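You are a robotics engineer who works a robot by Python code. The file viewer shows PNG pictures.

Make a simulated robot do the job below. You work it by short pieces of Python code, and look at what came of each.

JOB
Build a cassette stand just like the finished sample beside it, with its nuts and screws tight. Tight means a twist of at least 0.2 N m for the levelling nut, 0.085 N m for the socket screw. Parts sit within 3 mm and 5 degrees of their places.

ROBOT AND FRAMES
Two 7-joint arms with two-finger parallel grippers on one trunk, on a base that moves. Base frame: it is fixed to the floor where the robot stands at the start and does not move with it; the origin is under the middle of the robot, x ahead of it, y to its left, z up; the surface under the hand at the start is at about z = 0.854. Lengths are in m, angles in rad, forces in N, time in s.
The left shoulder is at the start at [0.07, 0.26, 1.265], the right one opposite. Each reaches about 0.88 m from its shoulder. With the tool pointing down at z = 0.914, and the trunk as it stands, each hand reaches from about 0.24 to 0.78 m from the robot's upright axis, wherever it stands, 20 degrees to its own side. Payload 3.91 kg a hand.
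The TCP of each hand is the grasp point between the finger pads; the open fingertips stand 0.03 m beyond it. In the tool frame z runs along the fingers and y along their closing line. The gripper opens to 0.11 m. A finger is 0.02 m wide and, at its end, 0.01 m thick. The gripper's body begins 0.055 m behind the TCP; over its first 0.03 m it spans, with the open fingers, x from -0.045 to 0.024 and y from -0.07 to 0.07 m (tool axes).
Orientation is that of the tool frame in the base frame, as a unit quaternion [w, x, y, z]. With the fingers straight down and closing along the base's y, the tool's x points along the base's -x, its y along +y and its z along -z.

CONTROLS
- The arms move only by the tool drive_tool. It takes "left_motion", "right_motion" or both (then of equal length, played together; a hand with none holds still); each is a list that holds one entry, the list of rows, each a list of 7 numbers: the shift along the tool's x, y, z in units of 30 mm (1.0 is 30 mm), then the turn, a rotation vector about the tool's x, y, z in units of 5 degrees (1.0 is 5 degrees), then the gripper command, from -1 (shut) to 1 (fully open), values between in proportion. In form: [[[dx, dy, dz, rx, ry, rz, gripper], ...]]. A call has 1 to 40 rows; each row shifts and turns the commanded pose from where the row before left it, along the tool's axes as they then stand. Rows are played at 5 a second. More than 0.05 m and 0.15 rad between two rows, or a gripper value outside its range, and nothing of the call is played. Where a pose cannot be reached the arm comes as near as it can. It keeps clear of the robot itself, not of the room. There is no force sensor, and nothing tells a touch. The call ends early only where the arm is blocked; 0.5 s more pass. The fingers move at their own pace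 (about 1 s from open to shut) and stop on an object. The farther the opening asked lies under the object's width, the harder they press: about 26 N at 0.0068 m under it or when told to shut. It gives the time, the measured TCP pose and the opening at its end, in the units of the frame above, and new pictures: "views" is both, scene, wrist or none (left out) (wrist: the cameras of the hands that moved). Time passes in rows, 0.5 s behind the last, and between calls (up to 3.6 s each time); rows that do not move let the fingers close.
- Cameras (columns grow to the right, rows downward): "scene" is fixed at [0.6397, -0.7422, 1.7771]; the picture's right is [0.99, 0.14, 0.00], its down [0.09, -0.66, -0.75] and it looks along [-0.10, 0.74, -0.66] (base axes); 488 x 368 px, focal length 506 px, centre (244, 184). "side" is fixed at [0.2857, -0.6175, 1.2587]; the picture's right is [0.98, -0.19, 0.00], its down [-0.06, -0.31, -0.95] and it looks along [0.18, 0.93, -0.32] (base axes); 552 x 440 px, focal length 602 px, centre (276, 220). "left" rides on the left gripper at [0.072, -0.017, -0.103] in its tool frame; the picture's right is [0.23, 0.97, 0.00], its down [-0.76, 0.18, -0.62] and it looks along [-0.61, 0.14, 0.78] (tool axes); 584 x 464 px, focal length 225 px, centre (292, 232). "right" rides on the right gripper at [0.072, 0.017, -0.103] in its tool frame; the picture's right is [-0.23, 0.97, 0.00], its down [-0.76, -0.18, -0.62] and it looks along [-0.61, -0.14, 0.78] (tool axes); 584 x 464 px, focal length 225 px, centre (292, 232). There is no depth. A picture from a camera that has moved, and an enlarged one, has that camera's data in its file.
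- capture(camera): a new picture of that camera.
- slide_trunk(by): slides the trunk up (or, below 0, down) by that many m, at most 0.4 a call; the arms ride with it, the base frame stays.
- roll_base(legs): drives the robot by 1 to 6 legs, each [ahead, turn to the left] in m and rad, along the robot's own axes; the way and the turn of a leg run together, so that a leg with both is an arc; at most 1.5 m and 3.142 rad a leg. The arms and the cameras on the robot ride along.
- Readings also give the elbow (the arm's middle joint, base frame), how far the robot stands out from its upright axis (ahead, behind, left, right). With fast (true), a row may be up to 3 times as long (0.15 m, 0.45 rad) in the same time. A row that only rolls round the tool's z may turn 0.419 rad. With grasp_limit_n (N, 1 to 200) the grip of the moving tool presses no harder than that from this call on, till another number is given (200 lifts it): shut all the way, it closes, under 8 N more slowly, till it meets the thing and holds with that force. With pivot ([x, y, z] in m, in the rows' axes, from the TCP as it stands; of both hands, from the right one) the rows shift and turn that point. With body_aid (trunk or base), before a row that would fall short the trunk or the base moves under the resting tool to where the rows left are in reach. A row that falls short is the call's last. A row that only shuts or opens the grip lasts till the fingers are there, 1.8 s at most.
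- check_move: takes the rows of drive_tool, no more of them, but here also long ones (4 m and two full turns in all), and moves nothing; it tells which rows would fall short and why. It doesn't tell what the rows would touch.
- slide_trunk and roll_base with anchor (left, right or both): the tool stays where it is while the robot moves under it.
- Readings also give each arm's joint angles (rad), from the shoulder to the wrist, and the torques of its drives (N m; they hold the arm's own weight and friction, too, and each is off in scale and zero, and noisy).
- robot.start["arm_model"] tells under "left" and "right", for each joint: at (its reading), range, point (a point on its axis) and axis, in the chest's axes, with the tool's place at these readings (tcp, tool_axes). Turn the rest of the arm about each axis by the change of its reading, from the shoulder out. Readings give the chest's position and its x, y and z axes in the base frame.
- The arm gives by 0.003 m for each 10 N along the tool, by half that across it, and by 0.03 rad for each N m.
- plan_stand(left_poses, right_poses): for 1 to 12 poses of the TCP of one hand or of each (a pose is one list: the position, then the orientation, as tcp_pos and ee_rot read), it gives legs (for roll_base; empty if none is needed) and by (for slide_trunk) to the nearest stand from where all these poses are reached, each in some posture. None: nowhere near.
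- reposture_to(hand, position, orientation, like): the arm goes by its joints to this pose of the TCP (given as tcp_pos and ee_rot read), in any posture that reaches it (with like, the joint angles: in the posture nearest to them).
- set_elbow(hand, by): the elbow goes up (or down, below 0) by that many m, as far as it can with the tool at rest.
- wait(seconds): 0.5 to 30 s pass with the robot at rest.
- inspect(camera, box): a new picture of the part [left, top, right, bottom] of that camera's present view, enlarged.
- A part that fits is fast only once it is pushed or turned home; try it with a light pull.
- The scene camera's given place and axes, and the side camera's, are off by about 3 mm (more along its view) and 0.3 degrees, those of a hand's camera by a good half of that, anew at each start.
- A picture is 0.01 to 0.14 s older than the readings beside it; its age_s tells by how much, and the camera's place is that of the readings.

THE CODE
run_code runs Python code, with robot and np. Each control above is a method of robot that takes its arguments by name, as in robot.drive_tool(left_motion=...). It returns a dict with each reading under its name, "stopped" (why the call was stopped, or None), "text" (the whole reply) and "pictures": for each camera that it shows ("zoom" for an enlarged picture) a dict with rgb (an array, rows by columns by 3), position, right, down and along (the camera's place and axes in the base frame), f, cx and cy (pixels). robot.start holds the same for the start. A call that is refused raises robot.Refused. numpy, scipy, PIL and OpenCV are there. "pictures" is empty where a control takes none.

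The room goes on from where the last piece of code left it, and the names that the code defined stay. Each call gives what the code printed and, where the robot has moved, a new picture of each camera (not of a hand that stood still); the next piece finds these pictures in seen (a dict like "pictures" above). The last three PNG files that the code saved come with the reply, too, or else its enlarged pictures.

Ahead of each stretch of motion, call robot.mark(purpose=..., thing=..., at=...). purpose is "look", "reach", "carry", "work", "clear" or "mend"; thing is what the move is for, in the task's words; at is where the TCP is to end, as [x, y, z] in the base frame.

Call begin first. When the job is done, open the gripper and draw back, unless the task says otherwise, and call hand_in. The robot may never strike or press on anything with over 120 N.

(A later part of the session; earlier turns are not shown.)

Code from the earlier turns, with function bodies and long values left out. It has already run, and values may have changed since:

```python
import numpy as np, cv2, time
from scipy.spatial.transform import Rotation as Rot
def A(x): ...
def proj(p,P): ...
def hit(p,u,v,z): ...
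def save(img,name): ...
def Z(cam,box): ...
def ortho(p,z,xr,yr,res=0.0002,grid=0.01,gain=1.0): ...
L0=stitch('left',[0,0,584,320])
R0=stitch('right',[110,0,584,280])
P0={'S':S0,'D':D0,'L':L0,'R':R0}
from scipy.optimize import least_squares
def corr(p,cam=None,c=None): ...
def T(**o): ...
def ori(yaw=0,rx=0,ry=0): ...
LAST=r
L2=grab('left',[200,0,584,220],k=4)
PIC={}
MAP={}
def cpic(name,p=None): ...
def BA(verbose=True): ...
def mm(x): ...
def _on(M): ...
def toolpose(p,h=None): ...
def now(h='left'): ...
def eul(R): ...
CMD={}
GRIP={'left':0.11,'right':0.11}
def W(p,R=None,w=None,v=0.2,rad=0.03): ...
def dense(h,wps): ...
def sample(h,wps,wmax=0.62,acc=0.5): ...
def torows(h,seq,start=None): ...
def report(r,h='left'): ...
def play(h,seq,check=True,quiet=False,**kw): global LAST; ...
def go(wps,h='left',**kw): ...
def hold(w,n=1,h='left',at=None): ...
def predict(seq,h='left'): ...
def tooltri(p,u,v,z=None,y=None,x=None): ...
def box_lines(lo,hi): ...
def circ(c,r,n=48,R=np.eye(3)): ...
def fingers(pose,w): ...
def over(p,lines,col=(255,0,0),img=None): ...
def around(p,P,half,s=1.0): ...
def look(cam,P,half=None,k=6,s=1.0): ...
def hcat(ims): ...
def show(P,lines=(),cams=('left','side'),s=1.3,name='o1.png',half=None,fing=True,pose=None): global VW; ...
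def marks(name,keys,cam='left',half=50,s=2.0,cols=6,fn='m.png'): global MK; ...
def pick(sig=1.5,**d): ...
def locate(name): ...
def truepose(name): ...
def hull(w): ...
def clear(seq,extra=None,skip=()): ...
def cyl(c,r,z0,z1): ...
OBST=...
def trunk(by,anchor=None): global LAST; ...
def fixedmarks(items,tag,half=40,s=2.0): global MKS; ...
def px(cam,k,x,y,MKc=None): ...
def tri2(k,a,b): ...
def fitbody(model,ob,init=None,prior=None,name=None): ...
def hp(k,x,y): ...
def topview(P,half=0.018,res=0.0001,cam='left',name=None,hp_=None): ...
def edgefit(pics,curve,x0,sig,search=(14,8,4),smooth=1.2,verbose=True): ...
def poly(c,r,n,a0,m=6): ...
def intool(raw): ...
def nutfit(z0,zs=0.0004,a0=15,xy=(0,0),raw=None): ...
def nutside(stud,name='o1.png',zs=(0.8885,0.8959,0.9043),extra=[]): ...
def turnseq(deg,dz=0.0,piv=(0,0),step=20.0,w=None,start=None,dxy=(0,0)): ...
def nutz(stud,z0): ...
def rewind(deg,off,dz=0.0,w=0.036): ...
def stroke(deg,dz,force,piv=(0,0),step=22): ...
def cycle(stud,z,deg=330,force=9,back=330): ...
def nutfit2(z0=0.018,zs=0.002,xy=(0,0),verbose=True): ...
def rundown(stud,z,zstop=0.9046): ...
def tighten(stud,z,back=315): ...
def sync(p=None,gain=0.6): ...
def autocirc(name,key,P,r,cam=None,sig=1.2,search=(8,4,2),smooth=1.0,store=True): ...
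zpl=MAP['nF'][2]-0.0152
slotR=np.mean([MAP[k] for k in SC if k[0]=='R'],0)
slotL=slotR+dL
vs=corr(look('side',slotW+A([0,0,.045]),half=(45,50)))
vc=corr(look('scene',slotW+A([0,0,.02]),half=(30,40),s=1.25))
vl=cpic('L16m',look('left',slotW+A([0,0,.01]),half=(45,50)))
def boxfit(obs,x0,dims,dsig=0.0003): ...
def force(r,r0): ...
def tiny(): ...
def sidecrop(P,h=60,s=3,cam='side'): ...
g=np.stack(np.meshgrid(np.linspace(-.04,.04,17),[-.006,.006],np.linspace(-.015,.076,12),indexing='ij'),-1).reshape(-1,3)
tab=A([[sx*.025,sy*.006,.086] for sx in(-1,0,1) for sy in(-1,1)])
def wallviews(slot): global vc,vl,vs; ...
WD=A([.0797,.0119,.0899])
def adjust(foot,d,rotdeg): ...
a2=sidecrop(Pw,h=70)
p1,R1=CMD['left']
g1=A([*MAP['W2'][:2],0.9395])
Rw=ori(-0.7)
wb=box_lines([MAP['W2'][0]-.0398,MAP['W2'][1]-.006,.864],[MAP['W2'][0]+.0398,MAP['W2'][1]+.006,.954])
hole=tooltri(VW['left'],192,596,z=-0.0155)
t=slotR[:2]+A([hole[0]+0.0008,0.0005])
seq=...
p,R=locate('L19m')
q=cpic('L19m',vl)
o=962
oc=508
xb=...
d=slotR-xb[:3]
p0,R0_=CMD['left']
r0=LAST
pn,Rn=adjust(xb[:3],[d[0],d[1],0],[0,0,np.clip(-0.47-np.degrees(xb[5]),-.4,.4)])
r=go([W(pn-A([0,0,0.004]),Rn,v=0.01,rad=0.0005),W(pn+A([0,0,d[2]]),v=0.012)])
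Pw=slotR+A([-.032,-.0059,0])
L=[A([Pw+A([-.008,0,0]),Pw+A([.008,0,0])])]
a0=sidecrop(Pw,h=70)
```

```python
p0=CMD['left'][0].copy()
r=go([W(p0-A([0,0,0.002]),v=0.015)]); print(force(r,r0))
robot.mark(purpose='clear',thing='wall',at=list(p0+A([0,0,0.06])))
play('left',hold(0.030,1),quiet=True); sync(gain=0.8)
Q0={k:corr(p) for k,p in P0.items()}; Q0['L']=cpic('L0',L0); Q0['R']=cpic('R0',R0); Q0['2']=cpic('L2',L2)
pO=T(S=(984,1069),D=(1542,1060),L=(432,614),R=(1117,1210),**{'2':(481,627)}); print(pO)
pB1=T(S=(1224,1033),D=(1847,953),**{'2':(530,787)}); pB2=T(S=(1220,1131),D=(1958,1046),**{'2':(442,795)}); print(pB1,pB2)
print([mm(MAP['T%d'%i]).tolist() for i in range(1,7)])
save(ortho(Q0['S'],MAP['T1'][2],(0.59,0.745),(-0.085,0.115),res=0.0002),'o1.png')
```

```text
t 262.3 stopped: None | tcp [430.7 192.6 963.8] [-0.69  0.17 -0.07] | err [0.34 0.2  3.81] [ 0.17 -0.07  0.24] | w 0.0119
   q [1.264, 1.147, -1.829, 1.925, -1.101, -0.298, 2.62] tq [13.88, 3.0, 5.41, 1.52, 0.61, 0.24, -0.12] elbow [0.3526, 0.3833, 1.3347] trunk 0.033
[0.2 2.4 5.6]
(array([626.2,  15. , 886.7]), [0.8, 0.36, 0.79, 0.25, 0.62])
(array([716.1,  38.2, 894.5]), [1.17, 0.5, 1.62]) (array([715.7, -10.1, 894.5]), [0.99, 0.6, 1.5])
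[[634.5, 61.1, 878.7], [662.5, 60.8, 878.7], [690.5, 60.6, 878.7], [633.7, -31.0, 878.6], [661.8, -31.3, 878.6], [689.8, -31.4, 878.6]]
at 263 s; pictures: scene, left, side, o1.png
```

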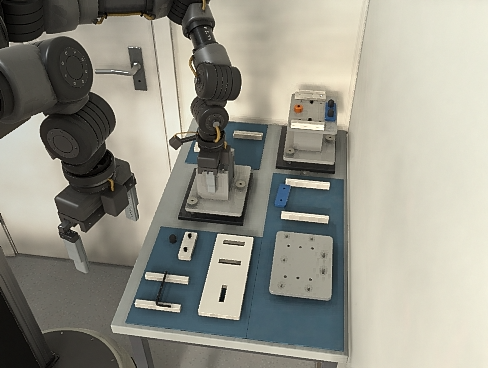

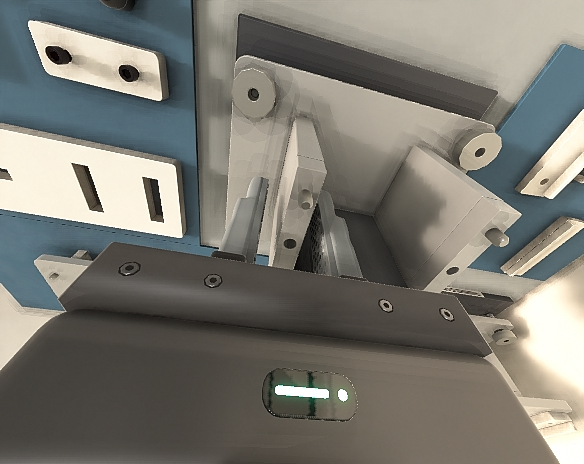

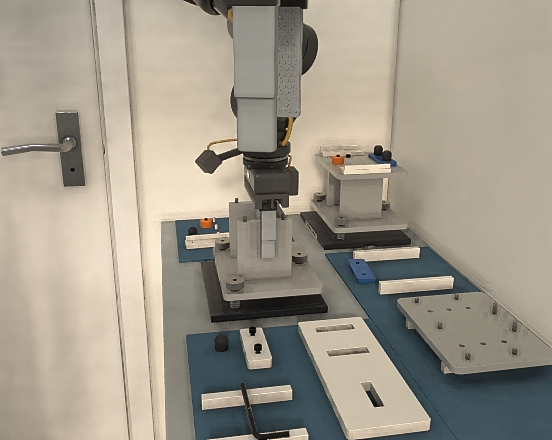

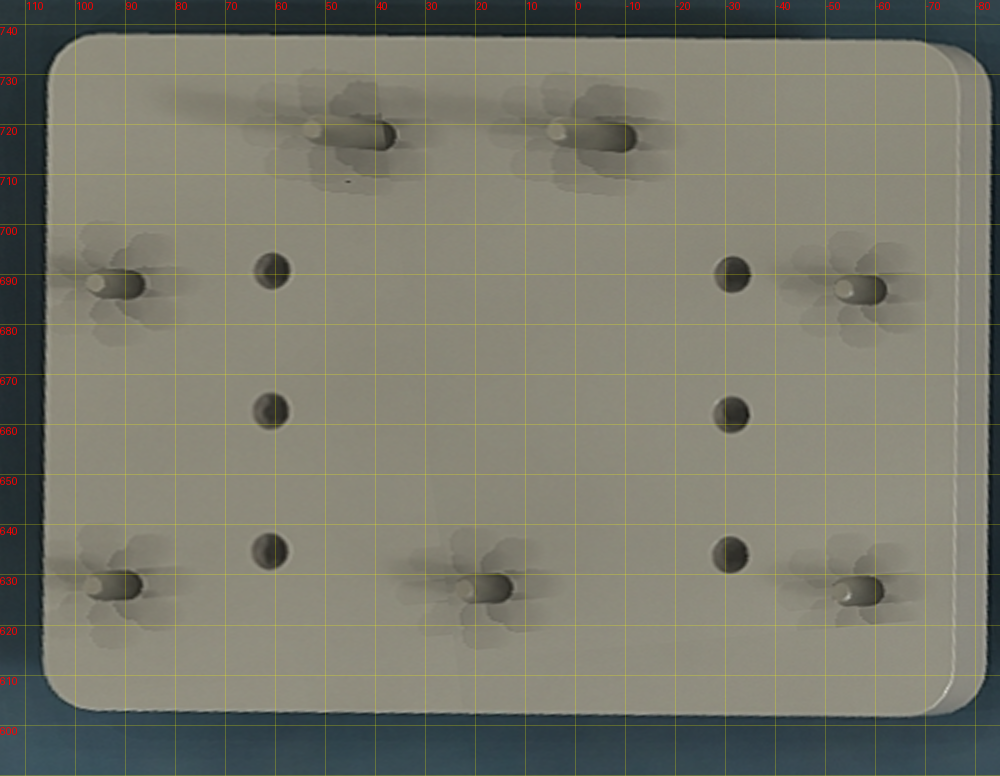

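```python
zT=MAP['T1'][2]
MAP['pO']=A([.6272,.0153,zT+.0078]); MAP['pB1']=A([.7176,.0388,zT+.0158]); MAP['pB2']=A([.7172,-.0093,zT+.0158])
for k,xy in dict(pL1=(.6278,.0896),pL2=(.6881,.089),pR1=(.6266,-.0589),pR2=(.6868,-.0594)).items(): MAP[k]=A([*xy,zT+.0078])
OBST['wallB']=([.389,.187,.88],[.47,.199,.9855]); OBST.pop('topP')
p1,R1=CMD['left']; Rt=ori(-105.3); gt=A([.6714,.0001,zT+0.03])
robot.mark(purpose='reach',thing='top plate',at=list(gt))
seq=sample('left',[W([*p1[:2],1.02],R1,0.030,v=0.12,rad=0.001),W([*p1[:2],1.045],rad=0.02),W([gt[0]+0.001,gt[1],1.04],Rt,0.108)],wmax=1.0)
predict(seq); clear(seq[2:]); r=play('left',seq,fast=True)
r=trunk(-0.11)
marks('L20m',['T1','T2','T3','T4','T5','T6','pL1','pL2','pO','pB2','pB1','matRc'],half=70,s=1.3,cols=6)
def wallpins(tag):
    items=[(n,A([s[0]+dx,s[1]-0.008*dx,zpl+0.0976])) for s,a in((slotL,'A'),(slotR,'B')) for n,dx in((a+'1',-0.028),(a+'2',0.028))]+[(a+'h',s+A([0,0,.0897])) for s,a in((slotL,'A'),(slotR,'B'))]
    fixedmarks(items,tag,half=30,s=3)
wallpins('w1')
```

```text
rows 14 max elbow y 0.397 max ik err 0.0000 end q [ 1.53  0.31 -2.09  0.66 -1.19  0.39  0.51] end elbow [0.455 0.087 1.37 ]
clearance mm: {'wallB': (np.float64(8.7), 0), 'web': (np.float64(17.6), 0)}
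t 266.6 stopped: None | tcp [ 673.8    1.8 1039. ] [-105.38    0.08   -0.03] | err [ 1.44  1.66 -1.01] [ 0.08 -0.03 -0.08] | w 0.1062
   q [1.559, 0.304, -2.178, 0.709, -1.136, 0.44, 0.578] tq [29.32, 0.66, 3.38, -2.53, 0.12, -0.15, -0.01] elbow [0.4555, 0.0892, 1.3755] trunk 0.033
t 268.6 stopped: None | tcp [673.8   2.1 930. ] [-105.27    0.17   -0.13] | err [ 1.35  2.02 -0.03] [ 0.17 -0.13  0.03] | w 0.1062
   q [1.564, 0.302, -2.215, 0.721, -1.107, 0.463, 0.606] tq [28.75, 0.24, 3.16, -2.86, 0.13, -0.19, -0.03] elbow [0.4548, 0.0873, 1.268] trunk 0.143
at 269 s; pictures: scene, right, left, side, m.png, f.png
```

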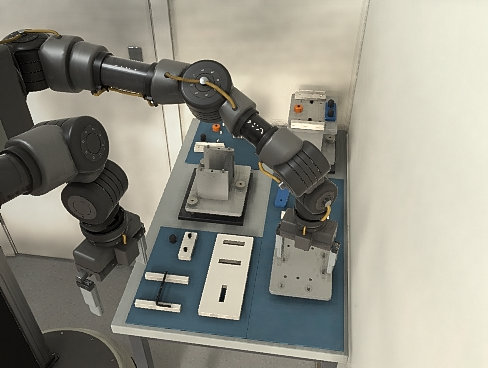

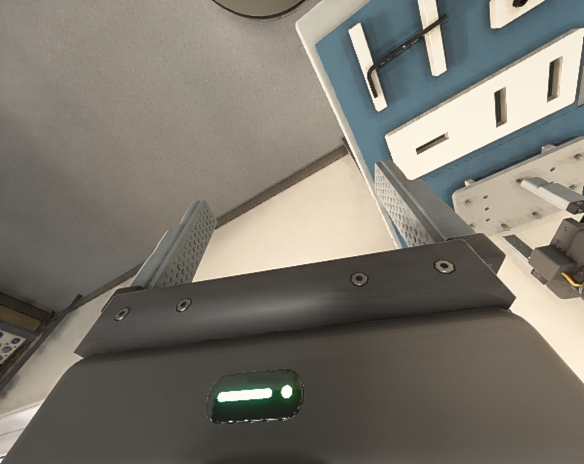

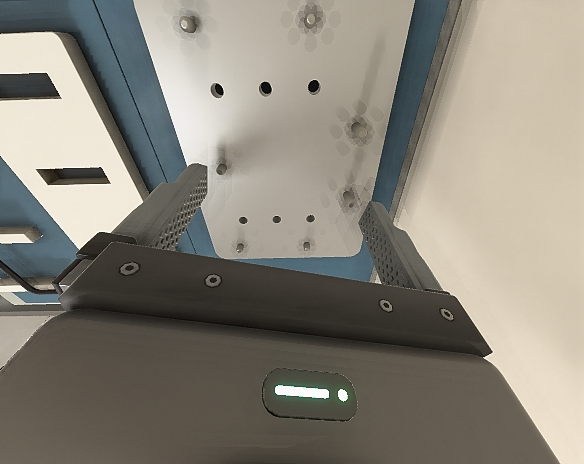

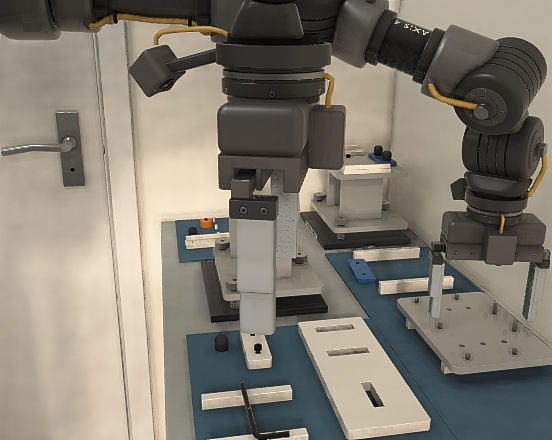

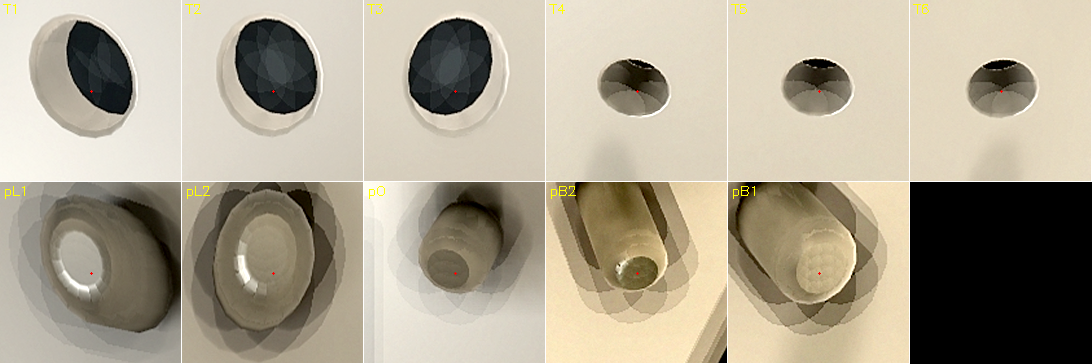

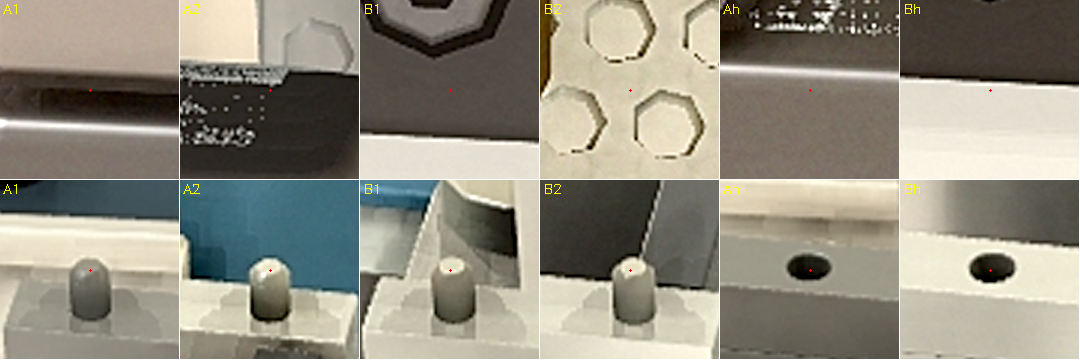

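```python
MKS_w=MKS
pick(T1=(84,76),T2=(270,75),T3=(453,76),T4=(634,88),T5=(818,88),T6=(1003,88))
p,R=locate('L20m'); print(mm(p),eul(R))
for k,uv in dict(pL1=(78,262),pL2=(270,255),pO=(447,270),pB2=(637,272),pB1=(822,262)).items():
    q,u,v=hp(k,*uv); X=hit(q,u,v,MAP[k][2]); print(k,mm(X),mm(X-MAP[k]))
for k,uv in dict(Ah=(809,267),Bh=(992,267)).items():
    q,u,v=px('scene',k,*uv); print(k,mm(hit(q,u,v,zpl+0.0897)))
sync(p); r0=LAST
r=go([W(gt+A([0,0,0.008]),Rt,v=0.03,rad=0.002),W(gt+A([0,0,0.0005]),v=0.012)]); print(force(r,r0))
save(hcat([sidecrop(MAP['pO']-A([0.004,0,.004]),h=90,s=2.5)['rgb'],sidecrop(MAP['pB2']-A([-.004,0,.012]),h=90,s=2.5)['rgb'],sidecrop(MAP['pO']-A([0.004,0,.004]),h=150,s=1.5,cam='left')['rgb'],sidecrop(MAP['pB2']-A([0,0,.008]),h=150,s=1.5,cam='left')['rgb']]),'o1.png')
```

```text
Traceback (most recent call last):
  File "code101", line 3, in <module>
    pick(T1=(84,76),T2=(270,75),T3=(453,76),T4=(634,88),T5=(818,88),T6=(1003,88))
    ~~~~^^^^^^^^^^^^^^^^^^^^^^^^^^^^^^^^^^^^^^^^^^^^^^^^^^^^^^^^^^^^^^^^^^^^^^^^^
KeyError: 'T1'
at 269 s; pictures: none, as the robot has not moved
```

```python
marks('L20m',['T1','T2','T3','T4','T5','T6','pL1','pL2','pO','pB2','pB1','matRc'],half=70,s=1.3,cols=6,fn='_t.bmp')
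pick(T1=(84,76),T2=(270,75),T3=(453,76),T4=(634,88),T5=(818,88),T6=(1003,88))
p,R=locate('L20m'); print(mm(p),eul(R))
for k,uv in dict(pL1=(78,262),pL2=(270,255),pO=(447,270),pB2=(637,272),pB1=(822,262)).items():
    q,u,v=hp(k,*uv); X=hit(q,u,v,MAP[k][2]); print(k,mm(X),mm(X-MAP[k]))
for k,uv in dict(Ah=(809,267),Bh=(992,267)).items():
    q,u,v=px('scene',k,*uv); print(k,mm(hit(q,u,v,zpl+0.0897)))
sync(p); r0=LAST
r=go([W(gt+A([0,0,0.008]),Rt,v=0.03,rad=0.002),W(gt+A([0,0,0.0005]),v=0.012)]); print(force(r,r0))
def pinviews(dz=0,d=np.zeros(3)):
    d=d+A([0,0,dz])
    save(hcat([sidecrop(MAP['pO']+d-A([0.004,0,.004]),h=90,s=2.5)['rgb'],sidecrop(MAP['pB2']+d-A([-.004,0,.012]),h=90,s=2.5)['rgb'],sidecrop(MAP['pO']+d-A([0.004,0,.004]),h=150,s=1.5,cam='left')['rgb'],sidecrop(MAP['pB2']+d-A([0,0,.008]),h=150,s=1.5,cam='left')['rgb']]),'o1.png')
pinviews()
```

```text
L20m res [ 0.   0.3 -0.2  0.6  1.1 -0.1 -0.1 -0.3 -0.2 -0.3 -0.9 -0.4] corr [0.11 0.32 1.23] [-0.001 -0.012  0.019]
[673.8   1.1 929.2] [-105.29    0.17   -0.13]
pL1 [627.5  89.  886.5] [-0.3 -0.6  0. ]
pL2 [687.9  88.7 886.5] [-0.2 -0.3  0. ]
pO [626.9  14.9 886.5] [-0.3 -0.4  0. ]
pB2 [717.   -9.8 894.5] [-0.2 -0.5  0. ]
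pB1 [717.5  38.7 894.5] [-0.1 -0.1  0. ]
Ah [429.8 286.1 977.4]
Bh [429.5 193.5 977.4]
t 270.2 stopped: None | tcp [671.9   1.3 910. ] [-105.27    0.09   -0.05] | err [0.51 1.16 0.79] [ 0.09 -0.05  0.03] | w 0.1062
   q [1.527, 0.29, -2.217, 0.693, -1.082, 0.457, 0.604] tq [27.29, 0.93, 2.9, -2.15, 0.0, -0.12, -0.02] elbow [0.4557, 0.084, 1.2545] trunk 0.143
[ 0.6 -0.3  2.2]
at 270 s; pictures: scene, left, side, o1.png
```

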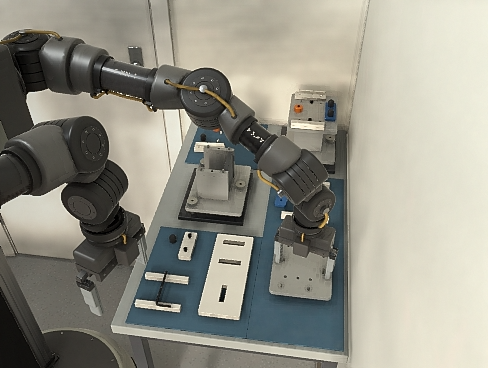

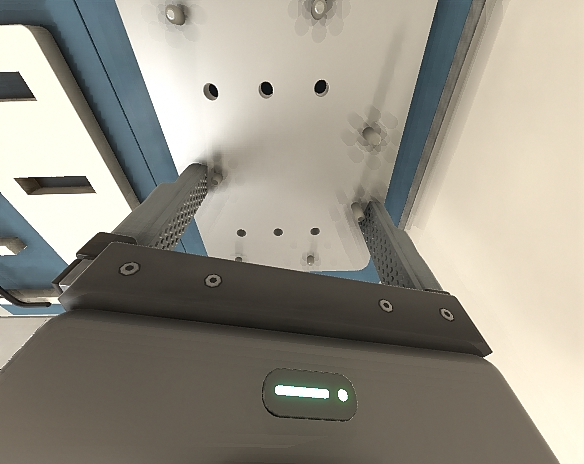

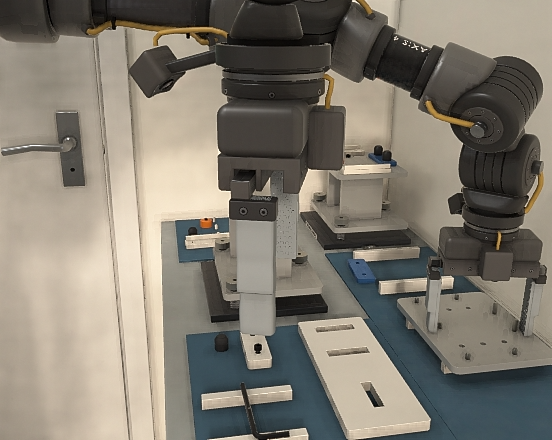

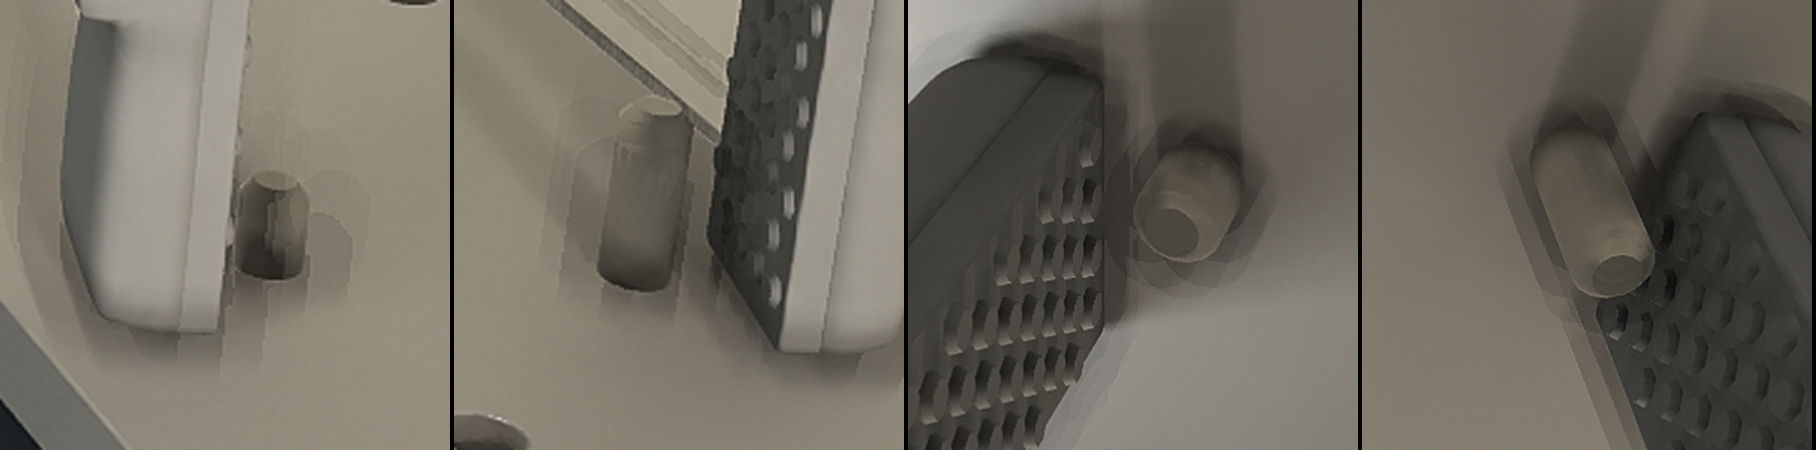

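```python
r1=LAST; p0=CMD['left'][0].copy()
r=go([W(p0-A([0,0,0.0013]),v=0.008)]); print(force(r,r1))
r=play('left',hold(0.0,1),grasp_limit_n=200); print(force(r,r1))
marks('L21m',['T1','T2','T3','T4','T5','T6'],half=70,s=1.3,cols=6,fn='m0.png'); MK21=MK
assert 0.094<r['left_width']<0.101
robot.mark(purpose='carry',thing='top plate',at=[.44,.224,1.015])
r=go([W(p0+A([0,0,0.007]),v=0.012)]); print(force(r,r1))
pinviews(0.005)
marks('L22m',[(k,MAP[k]+A([0,0,.005])) for k in['T1','T2','T3','T4','T5','T6']],half=70,s=1.3,cols=6)
```

```text
t 270.5 stopped: None | tcp [671.8   1.2 909.9] [-105.28    0.05   -0.04] | err [0.38 1.1  2.03] [ 0.05 -0.04  0.02] | w 0.1062
   q [1.527, 0.29, -2.217, 0.693, -1.082, 0.457, 0.604] tq [25.53, 0.08, 2.11, -2.52, 0.13, -0.1, -0.07] elbow [0.4557, 0.084, 1.2545] trunk 0.143
[-0.6  0.2  3.1]
t 271.5 stopped: None | tcp [670.2   0.8 910.8] [-105.3    -0.02   -0.01] | err [-1.2   0.67  2.92] [-0.02 -0.01  0.  ] | w 0.0988
   q [1.525, 0.29, -2.217, 0.689, -1.08, 0.461, 0.602] tq [25.45, -0.14, 2.11, -2.26, -0.28, 0.12, -0.11] elbow [0.4538, 0.0842, 1.2528] trunk 0.143
[ 1.4 -0.2  1.9]
t 272.8 stopped: None | tcp [672.8   0.5 913.6] [-105.38   -0.21    0.  ] | err [ 1.38  0.43 -2.63] [-0.21  0.   -0.08] | w 0.0988
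   q [1.538, 0.304, -2.201, 0.719, -1.087, 0.443, 0.609] tq [32.65, 0.82, 3.58, -3.69, -0.1, -0.03, -0.07] elbow [0.4569, 0.0895, 1.261] trunk 0.143
[ 0.4 -0.3 -9.4]
at 273 s; pictures: scene, left, side, m0.png, o1.png, m.png
```

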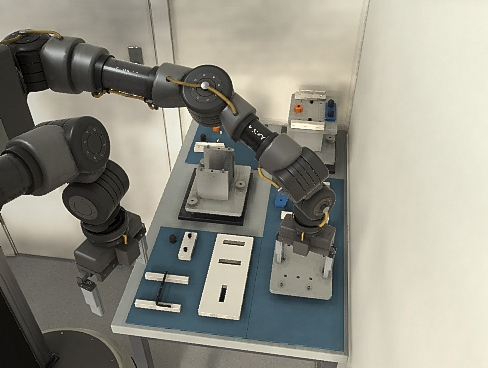

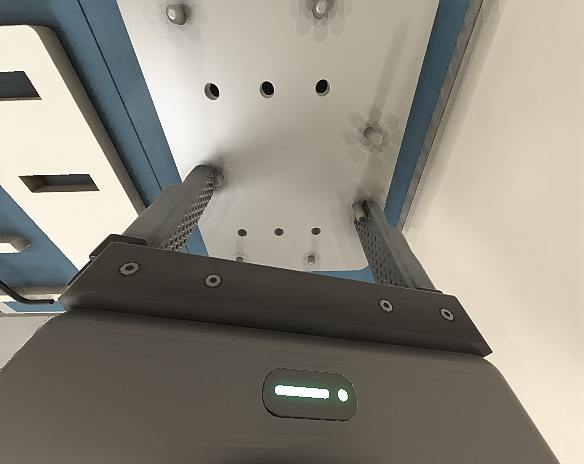

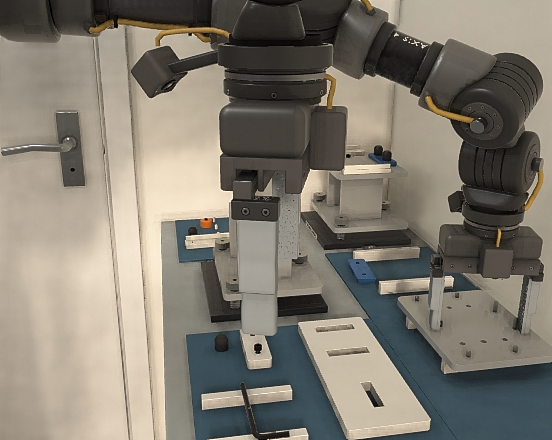

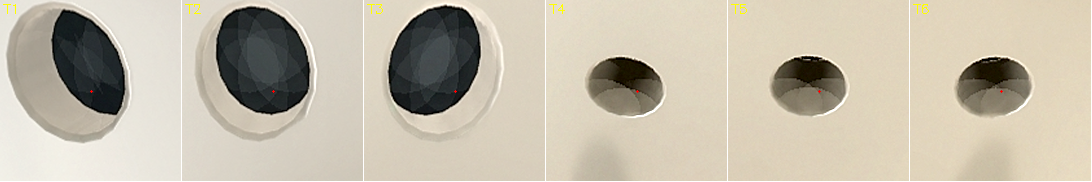

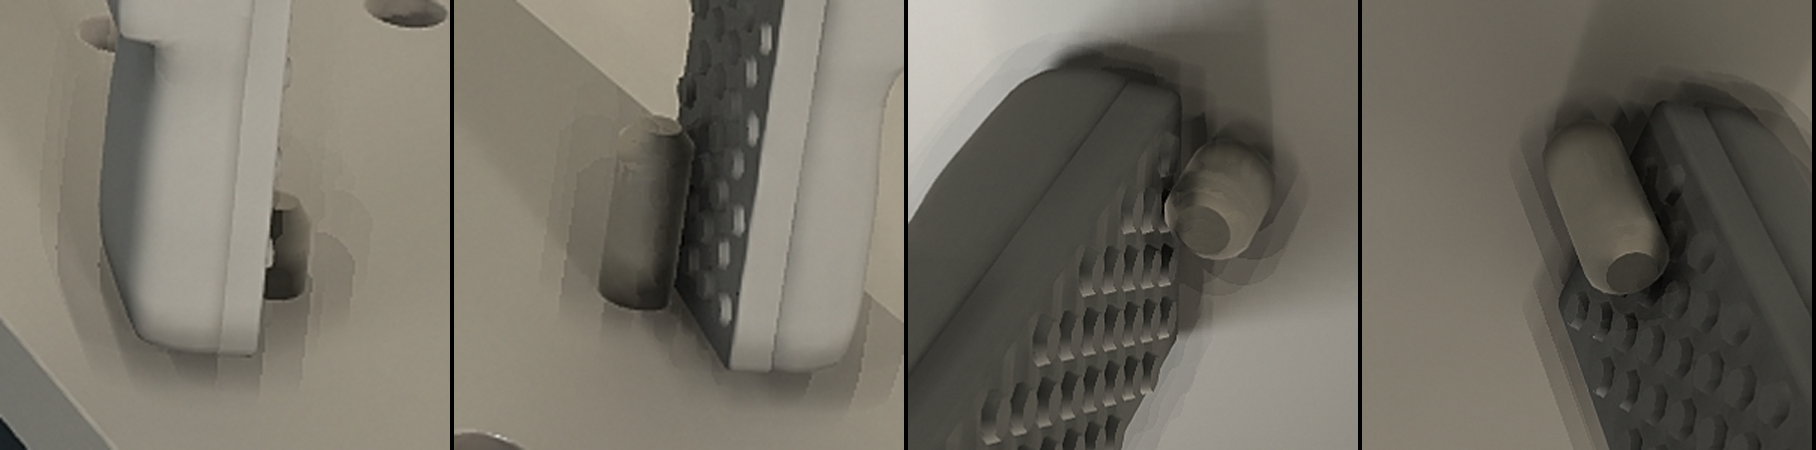

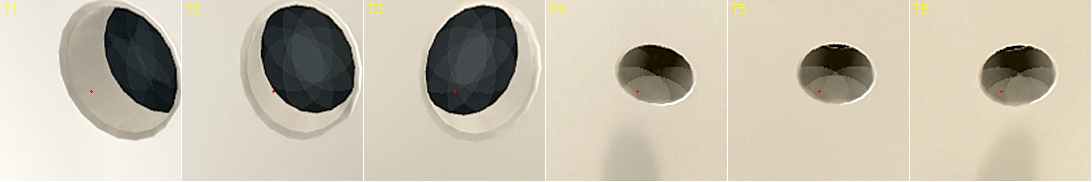

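```python
TK=['T1','T2','T3','T4','T5','T6']
def plate_in_tool(MKc,picks):
    m=PIC[MKc['name']]; q=intool(m); O=[]
    for k,(x,y) in picks.items():
        u0,v0,s,ox,oy=MKc['tiles'][k]; O.append((MAP[k],A([u0+(x-ox)/s,v0+(y-oy)/s])))
    pt,Rt_=gt,Rt; c=np.mean([MAP[k] for k in TK],0)
    def Tt(x,P): return Rot.from_rotvec(x[3:]).apply((A(P)-pt)@Rt_)+x[:3]
    s=least_squares(lambda x:np.concatenate([proj(q,Tt(x,P))-uv for P,uv in O]),np.zeros(6),x_scale=0.001)
    print('res',s.fun.round(1),'shift',np.round(s.x[:3]*1000,2),'rot',np.round(np.degrees(s.x[3:]),2),'pins',mm(Tt(s.x,MAP['pO']-A([0,0,.0078]))),mm(Tt(s.x,MAP['pB2']-A([0,0,.0158]))))
    return lambda P:Tt(s.x,P)
plate_in_tool(MK21,dict(T1=(68,72),T2=(256,72),T3=(443,71),T4=(625,87),T5=(809,86),T6=(994,87)))
TT=plate_in_tool(MK,dict(T1=(122,70),T2=(300,69),T3=(482,70),T4=(655,75),T5=(836,74),T6=(1018,75)))
def holesnap(): return [Z('left',[200,60,297,137])['rgb'],Z('left',[230,200,327,277])['rgb']]
def shift(a,b): return [np.round(cv2.phaseCorrelate(x.astype(np.float32).mean(2),y.astype(np.float32).mean(2),cv2.createHanningWindow(x.shape[1::-1],cv2.CV_32F))[0],2) for x,y in zip(a,b)]
s0=holesnap(); r=robot.wait(seconds=2); LAST=r; print(r['left_width'],r['left_joint torques']); s1=holesnap()
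save(np.vstack([hcat(s0),hcat(s1)])[::2,::2],'o1.png')
def darkc(im):
    g=im.astype(float).mean(2); m=(g<0.45*np.median(g)).astype(np.uint8); n,l,st,c=cv2.connectedComponentsWithStats(m); return np.round([c[i] for i in range(1,n) if 150<st[i,4]<9000],2).tolist()
print(darkc(s0[0]),darkc(s1[0])); print(darkc(s0[1]),darkc(s1[1]))
```

```text
res [ 0.2  0.2 -0.3 -0.3  0.3 -0.   0.  -0.2  0.2  0.5 -0.4 -0.3] shift [0.56 0.15 1.24] rot [-0.03  0.15 -0.05] pins [  3.6 -46.5  31.3] [ 3.7 46.8 31.2]
res [-0.6 -0.6  0.9  0.5 -0.7  0.   0.1 -0.4  0.4  0.5 -0.  -0.1] shift [0.64 0.18 1.24] rot [-0.01  0.07 -0.03] pins [  3.6 -46.5  31.2] [ 3.7 46.8 31.2]
0.0988 [32.29, 0.5, 3.69, -3.38, -0.03, -0.13, -0.07]
[[408.9, 170.04], [86.83, 182.21]] [[408.89, 170.04], [86.82, 182.2]]
[[515.15, 176.82], [295.81, 181.6], [77.24, 187.82], [491.08, 336.77], [61.61, 347.12]] [[515.02, 176.74], [295.85, 181.7], [77.23, 187.85], [490.97, 336.78], [61.45, 347.13]]
at 275 s; pictures: scene, side, o1.png
```

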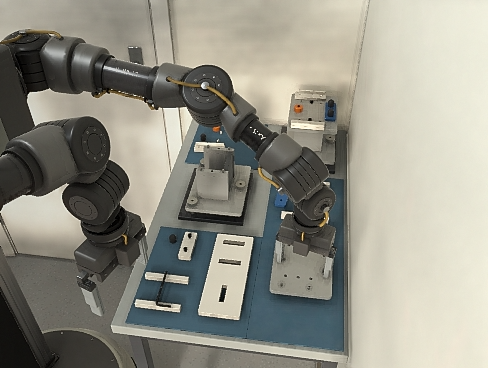

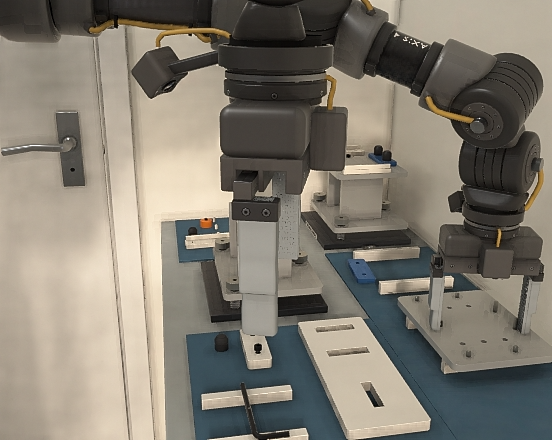

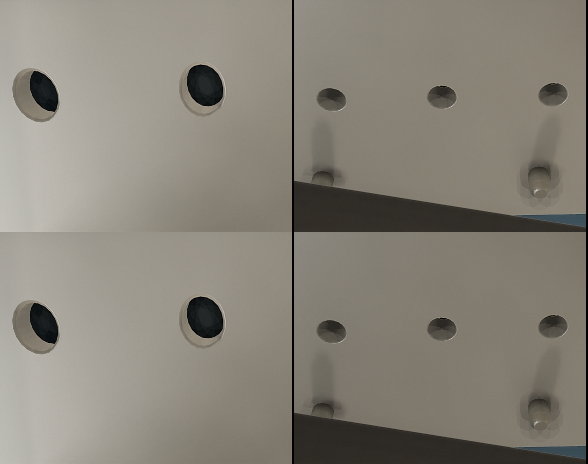

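```python
r=trunk(0.11); sync()
cT=TT((MAP['T2']+MAP['T5'])/2); print(mm(cT))
Rt2=ori(-105.25); hv=A([.4297,.2394,.9967])-Rt2@cT+A([0.0008,0.0008,0]); print(mm(hv))
p0=CMD['left'][0]
seq=sample('left',[W(p0+A([-0.03,0.02,0.022]),v=0.12,rad=0.03),W([*hv[:2],1.046],Rt2,v=0.14,rad=0.01),W(hv+A([0,0,0.006]),v=0.04,rad=0.002),W(hv,v=0.012)],acc=0.3)
pl=A([TT([x,y,zT-0.008]) for x in np.linspace(.6025,.7375,18) for y in np.linspace(-.076,.106,24)])
predict(seq); clear(seq,extra=pl); r=play('left',seq)
def platemarks(name,tag):
    global MKL
    pp,RR=now(); it=[(k,pp+RR@TT(MAP[k])) for k in TK]
    fixedmarks(it,tag,half=30,s=2.5)
    marks(name,it+['railN1','railN2','railF1','railF2','orange','capL','sNutR','matLc','matFc'],half=70,s=1.3,cols=6); MKL=MK
platemarks('L23m','t1')
```

```text
t 276.7 stopped: None | tcp [ 672.1    0.9 1025.6] [-105.35   -0.24    0.02] | err [ 0.68  0.77 -0.59] [-0.24  0.02 -0.05] | w 0.0988
   q [1.546, 0.307, -2.203, 0.731, -1.091, 0.443, 0.614] tq [32.92, 0.74, 3.51, -3.39, -0.13, -0.04, -0.09] elbow [0.4536, 0.0905, 1.3673] trunk 0.033
[ 12.4 -12.6  31.2]
[ 439.4  224.9 1027.9]
rows 18 max elbow y 0.410 max ik err 0.0000 end q [ 1.69  1.25 -2.14  2.02 -1.13 -0.16  0.8 ] end elbow [0.336 0.408 1.397]
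clearance mm: {'wallB': (np.float64(3.1), 17), 'wallA': (np.float64(3.3), 17), 'web': (np.float64(12.2), 17)}
t 280.6 stopped: None | tcp [ 439.   226.8 1027.9] [-105.35   -0.16    0.06] | err [-0.4   1.9  -0.05] [-0.16  0.06 -0.1 ] | w 0.0988
   q [1.663, 1.246, -2.121, 2.012, -1.134, -0.164, 0.794] tq [15.28, -1.59, 7.58, 0.88, 0.03, -0.03, -0.11] elbow [0.3352, 0.407, 1.3946] trunk 0.033
at 281 s; pictures: scene, right, left, side, f.png, m.png
```

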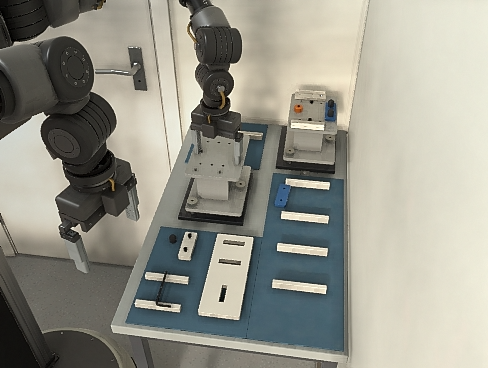

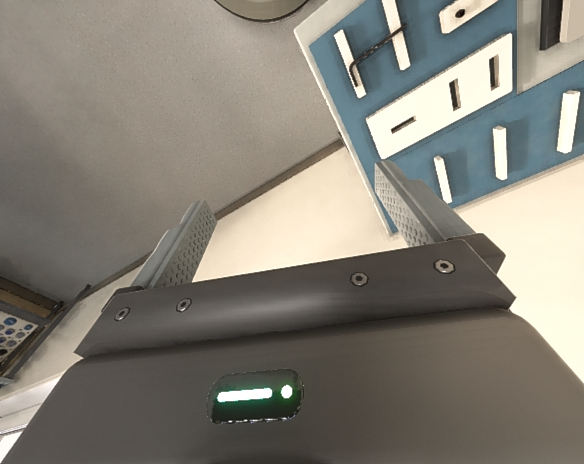

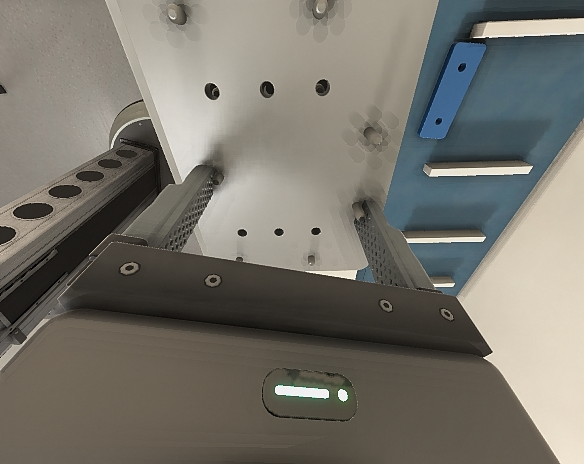

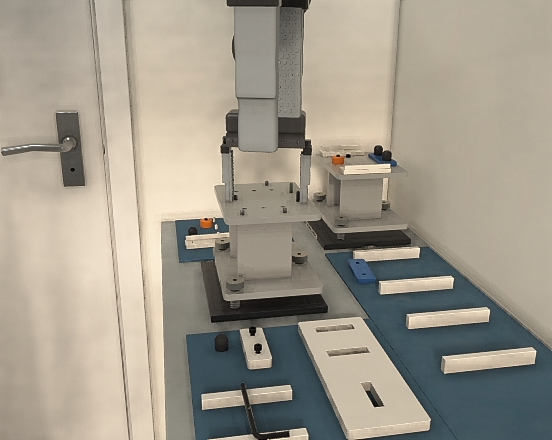

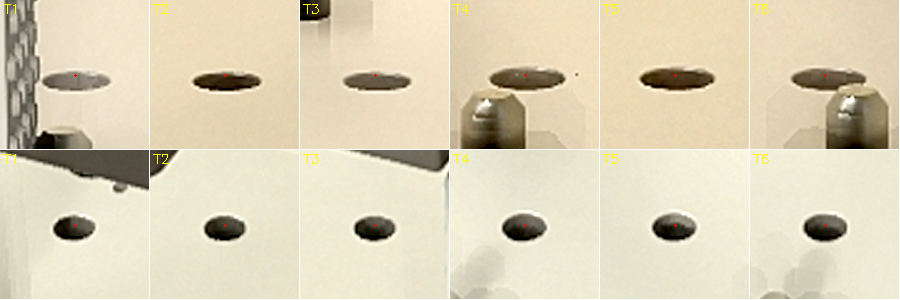

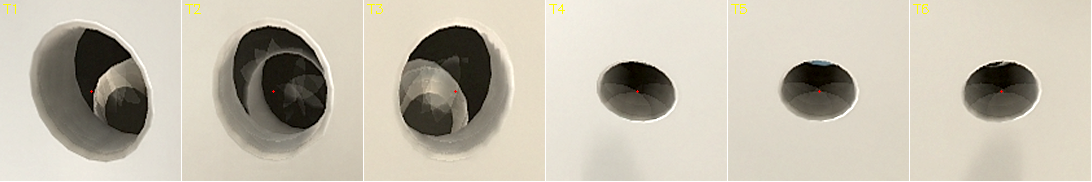

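```python
MK=MKL
OB={'T1':[px('side','T1',77,81),px('scene','T1',74,228),hp('T1',91,91)],'T2':[px('side','T2',227,81),px('scene','T2',224,228),hp('T2',273,91)],'T3':[px('side','T3',377,81),px('scene','T3',374,228),hp('T3',455,91)],
'T4':[px('side','T4',527,78),px('scene','T4',524,227),hp('T4',637,91)],'T5':[px('side','T5',677,78),px('scene','T5',674,227),hp('T5',819,91)],'T6':[px('side','T6',828,78),px('scene','T6',825,227),hp('T6',1001,91)]}
model={k:MAP[k] for k in TK}
Tf,Rf=fitbody(model,OB,init=[-.232,.225,.118],name='L23m')
for k in TK: print(k,mm(Tf(model[k])))
for k,uv,z in(('T1',(126,109),zpl+.0976),('T3',(431,114),zpl+.0976),('T2',(294,90),zpl+.0897)):
    q,u,v=hp(k,*uv); print('under',k,mm(hit(q,u,v,z)))
p,R=truepose('L23m'); print(mm(p),eul(R)); tiny()
```

```text
res [-0.5 -0.4  0.6  0.6  0.5 -0.  -0.4 -0.4  0.6  0.6  0.  -0.1 -0.4 -0.4  0.7  0.6 -0.5 -0.1 -0.2 -0.1  0.7  0.4 -0.   0.2 -0.1 -0.1  0.7  0.4 -0.   0.1 -0.7
 -0.1  0.1  0.4 -0.   0.1  0.1  0.3  0.6 -0.2  0.1 -0. ]
rot deg [-0.29  0.05  0.  ]
T1 [402.5 287.9 996.1]
T2 [430.5 287.6 996.1]
T3 [458.6 287.4 996. ]
T4 [401.8 195.8 996.5]
T5 [429.8 195.5 996.5]
T6 [457.8 195.4 996.5]
under T1 [401.3 285.6 985.3]
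under T3 [458.2 284.9 985.3]
under T2 [430.2 285.6 977.4]
[ 439.1  226.4 1027.7] [-105.35   -0.17    0.06]
at 281 s; pictures: t.png
```

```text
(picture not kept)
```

```python
sync(p); cen=Tf((MAP['T2']+MAP['T5'])/2)
pn,Rn=adjust(cen,[-0.0004,-0.0020,-0.0015],[0.22,0,0])
r=go([W(pn,Rn,v=0.008)])
pp,RR=now(); marks('L24m',[(k,pp+RR@TT(MAP[k])) for k in TK[:3]],half=70,s=1.3,cols=6)
```

```text
t 281.4 stopped: None | tcp [ 438.1  223.3 1026.1] [-105.29    0.15    0.19] | err [-0.64 -0.98 -0.07] [-0.07  0.19 -0.04] | w 0.0988
   q [1.655, 1.232, -2.121, 2.012, -1.133, -0.169, 0.805] tq [15.64, -1.25, 7.47, 0.81, -0.1, -0.04, -0.08] elbow [0.3364, 0.4053, 1.397] trunk 0.033
at 281 s; pictures: scene, side, m.png
```

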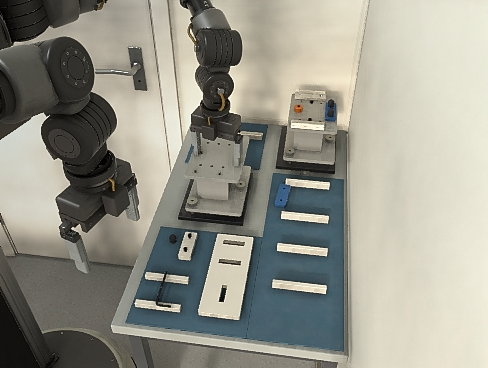

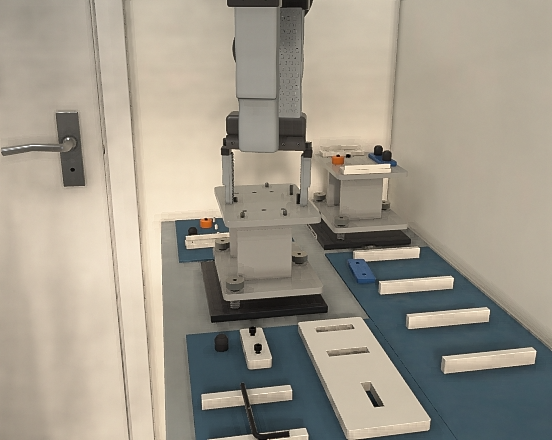

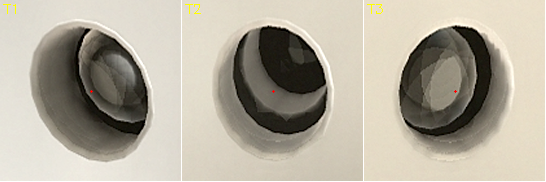

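```python
r0=LAST; p0=CMD['left'][0].copy()
r=go([W(p0+A([0,0.0002,-0.0115]),v=0.01)]); print(force(r,r0))
pp,RR=now(); marks('L25m',[(k,pp+RR@TT(MAP[k])) for k in TK],half=70,s=1.3,cols=6)
a=sidecrop(A([.365,.155,.981]),h=80,s=2.5); b=sidecrop(A([.495,.155,.981]),h=80,s=2.5)
Tg=lambda P:Tf(P)+A([-.0004,-.0021,0])
def platerim(z): return [A([[*Tg(A([x,y,zT]))[:2],z] for x,y in((.6025,.106),(.6020,-.076),(.737,-.077),(.7378,.105),(.6025,.106))])]
L=platerim(zpl+.0897)+platerim(zpl+.0977)
save(hcat([over(a,L),over(b,L)]),'o1.png')
```

```text
t 282.7 stopped: None | tcp [ 440.3  223.9 1018.5] [-105.36    0.23   -0.12] | err [ 1.63 -0.53  3.81] [ 0.01 -0.12 -0.11] | w 0.0988
   q [1.634, 1.227, -2.122, 1.997, -1.11, -0.18, 0.794] tq [12.34, -0.96, 5.63, 1.41, 0.07, 0.0, -0.01] elbow [0.3378, 0.4039, 1.392] trunk 0.033
[0.3 0.9 9.5]
at 283 s; pictures: scene, left, side, m.png, o1.png
```

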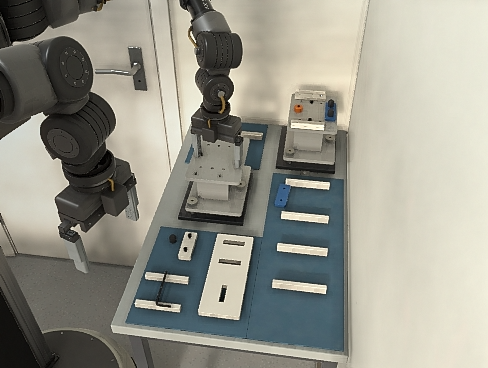

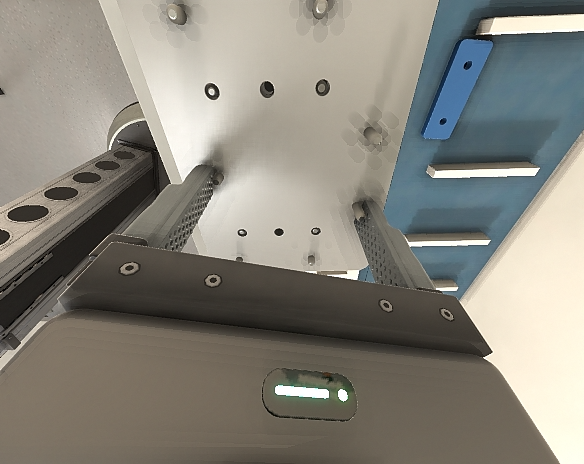

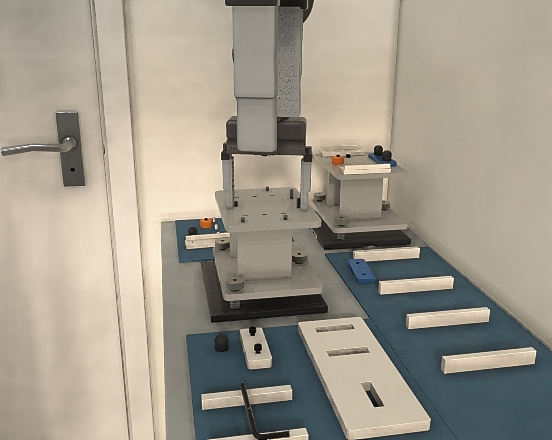

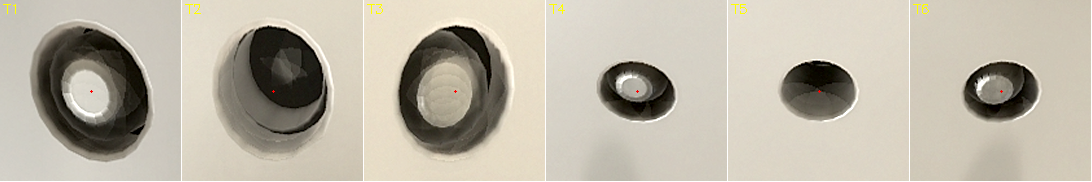

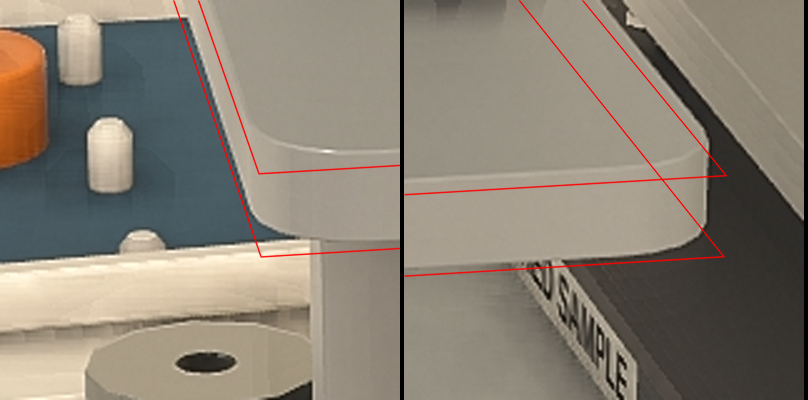

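```python
import inspect as _i
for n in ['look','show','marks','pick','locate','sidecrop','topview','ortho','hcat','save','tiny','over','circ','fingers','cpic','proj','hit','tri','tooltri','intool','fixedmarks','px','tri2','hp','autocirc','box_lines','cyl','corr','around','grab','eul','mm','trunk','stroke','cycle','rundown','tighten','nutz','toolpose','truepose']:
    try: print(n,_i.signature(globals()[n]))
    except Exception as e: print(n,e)
print(CMD, GRIP)
print({k:v for k,v in LAST.items() if k not in('pictures','text')})
s=robot.capture(camera='scene'); s2=robot.capture(camera='side'); s3=robot.capture(camera='left')
from PIL import Image
Image.fromarray(s['pictures']['scene']['rgb']).resize((976,736),Image.LANCZOS).save('a.png')
Image.fromarray(s2['pictures']['side']['rgb']).resize((1104,880),Image.LANCZOS).save('b.png')
Image.fromarray(s3['pictures']['left']['rgb']).resize((1168,928),Image.LANCZOS).save('c.png')
```

```text
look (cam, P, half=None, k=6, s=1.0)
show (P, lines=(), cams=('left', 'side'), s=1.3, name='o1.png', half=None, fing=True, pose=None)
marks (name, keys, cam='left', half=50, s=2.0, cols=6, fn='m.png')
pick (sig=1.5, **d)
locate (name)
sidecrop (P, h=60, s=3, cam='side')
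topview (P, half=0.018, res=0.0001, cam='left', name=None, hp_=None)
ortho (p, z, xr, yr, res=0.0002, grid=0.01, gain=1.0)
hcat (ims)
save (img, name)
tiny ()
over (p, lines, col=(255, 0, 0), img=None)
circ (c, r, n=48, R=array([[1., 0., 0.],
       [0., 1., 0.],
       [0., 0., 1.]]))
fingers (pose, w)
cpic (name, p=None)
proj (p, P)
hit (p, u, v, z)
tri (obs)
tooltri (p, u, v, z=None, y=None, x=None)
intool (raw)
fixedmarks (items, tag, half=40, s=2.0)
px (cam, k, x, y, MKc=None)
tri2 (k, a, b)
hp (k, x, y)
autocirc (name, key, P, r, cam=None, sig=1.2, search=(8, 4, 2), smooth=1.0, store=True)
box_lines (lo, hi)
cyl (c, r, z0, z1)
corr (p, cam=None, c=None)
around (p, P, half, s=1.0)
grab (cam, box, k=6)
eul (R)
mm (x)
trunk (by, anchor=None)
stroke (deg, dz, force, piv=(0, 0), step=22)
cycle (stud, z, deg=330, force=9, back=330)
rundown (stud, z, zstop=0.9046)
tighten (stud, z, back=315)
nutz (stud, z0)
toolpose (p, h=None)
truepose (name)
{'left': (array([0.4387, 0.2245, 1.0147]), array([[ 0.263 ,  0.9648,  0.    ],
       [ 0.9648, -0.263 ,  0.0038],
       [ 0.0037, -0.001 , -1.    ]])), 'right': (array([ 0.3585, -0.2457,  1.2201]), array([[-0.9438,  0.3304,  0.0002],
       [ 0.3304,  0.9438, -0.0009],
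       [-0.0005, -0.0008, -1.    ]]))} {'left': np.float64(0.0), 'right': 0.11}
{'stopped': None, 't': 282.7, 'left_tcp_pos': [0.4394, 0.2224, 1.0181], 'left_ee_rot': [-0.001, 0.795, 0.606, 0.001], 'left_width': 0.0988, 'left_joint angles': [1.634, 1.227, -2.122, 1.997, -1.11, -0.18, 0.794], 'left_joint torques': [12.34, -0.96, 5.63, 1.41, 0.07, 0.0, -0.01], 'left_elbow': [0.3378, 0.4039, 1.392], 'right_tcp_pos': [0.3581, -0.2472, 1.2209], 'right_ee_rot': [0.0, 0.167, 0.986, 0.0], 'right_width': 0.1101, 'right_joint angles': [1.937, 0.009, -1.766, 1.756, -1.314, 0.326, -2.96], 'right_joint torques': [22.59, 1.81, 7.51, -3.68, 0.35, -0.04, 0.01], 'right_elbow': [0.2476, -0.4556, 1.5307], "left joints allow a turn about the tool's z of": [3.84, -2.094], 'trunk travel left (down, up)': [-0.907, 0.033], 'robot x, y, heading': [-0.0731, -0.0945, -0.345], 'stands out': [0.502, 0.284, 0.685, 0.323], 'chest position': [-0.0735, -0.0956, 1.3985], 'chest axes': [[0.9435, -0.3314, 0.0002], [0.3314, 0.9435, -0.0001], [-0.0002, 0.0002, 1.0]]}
at 283 s; pictures: a.png, b.png, c.png
```

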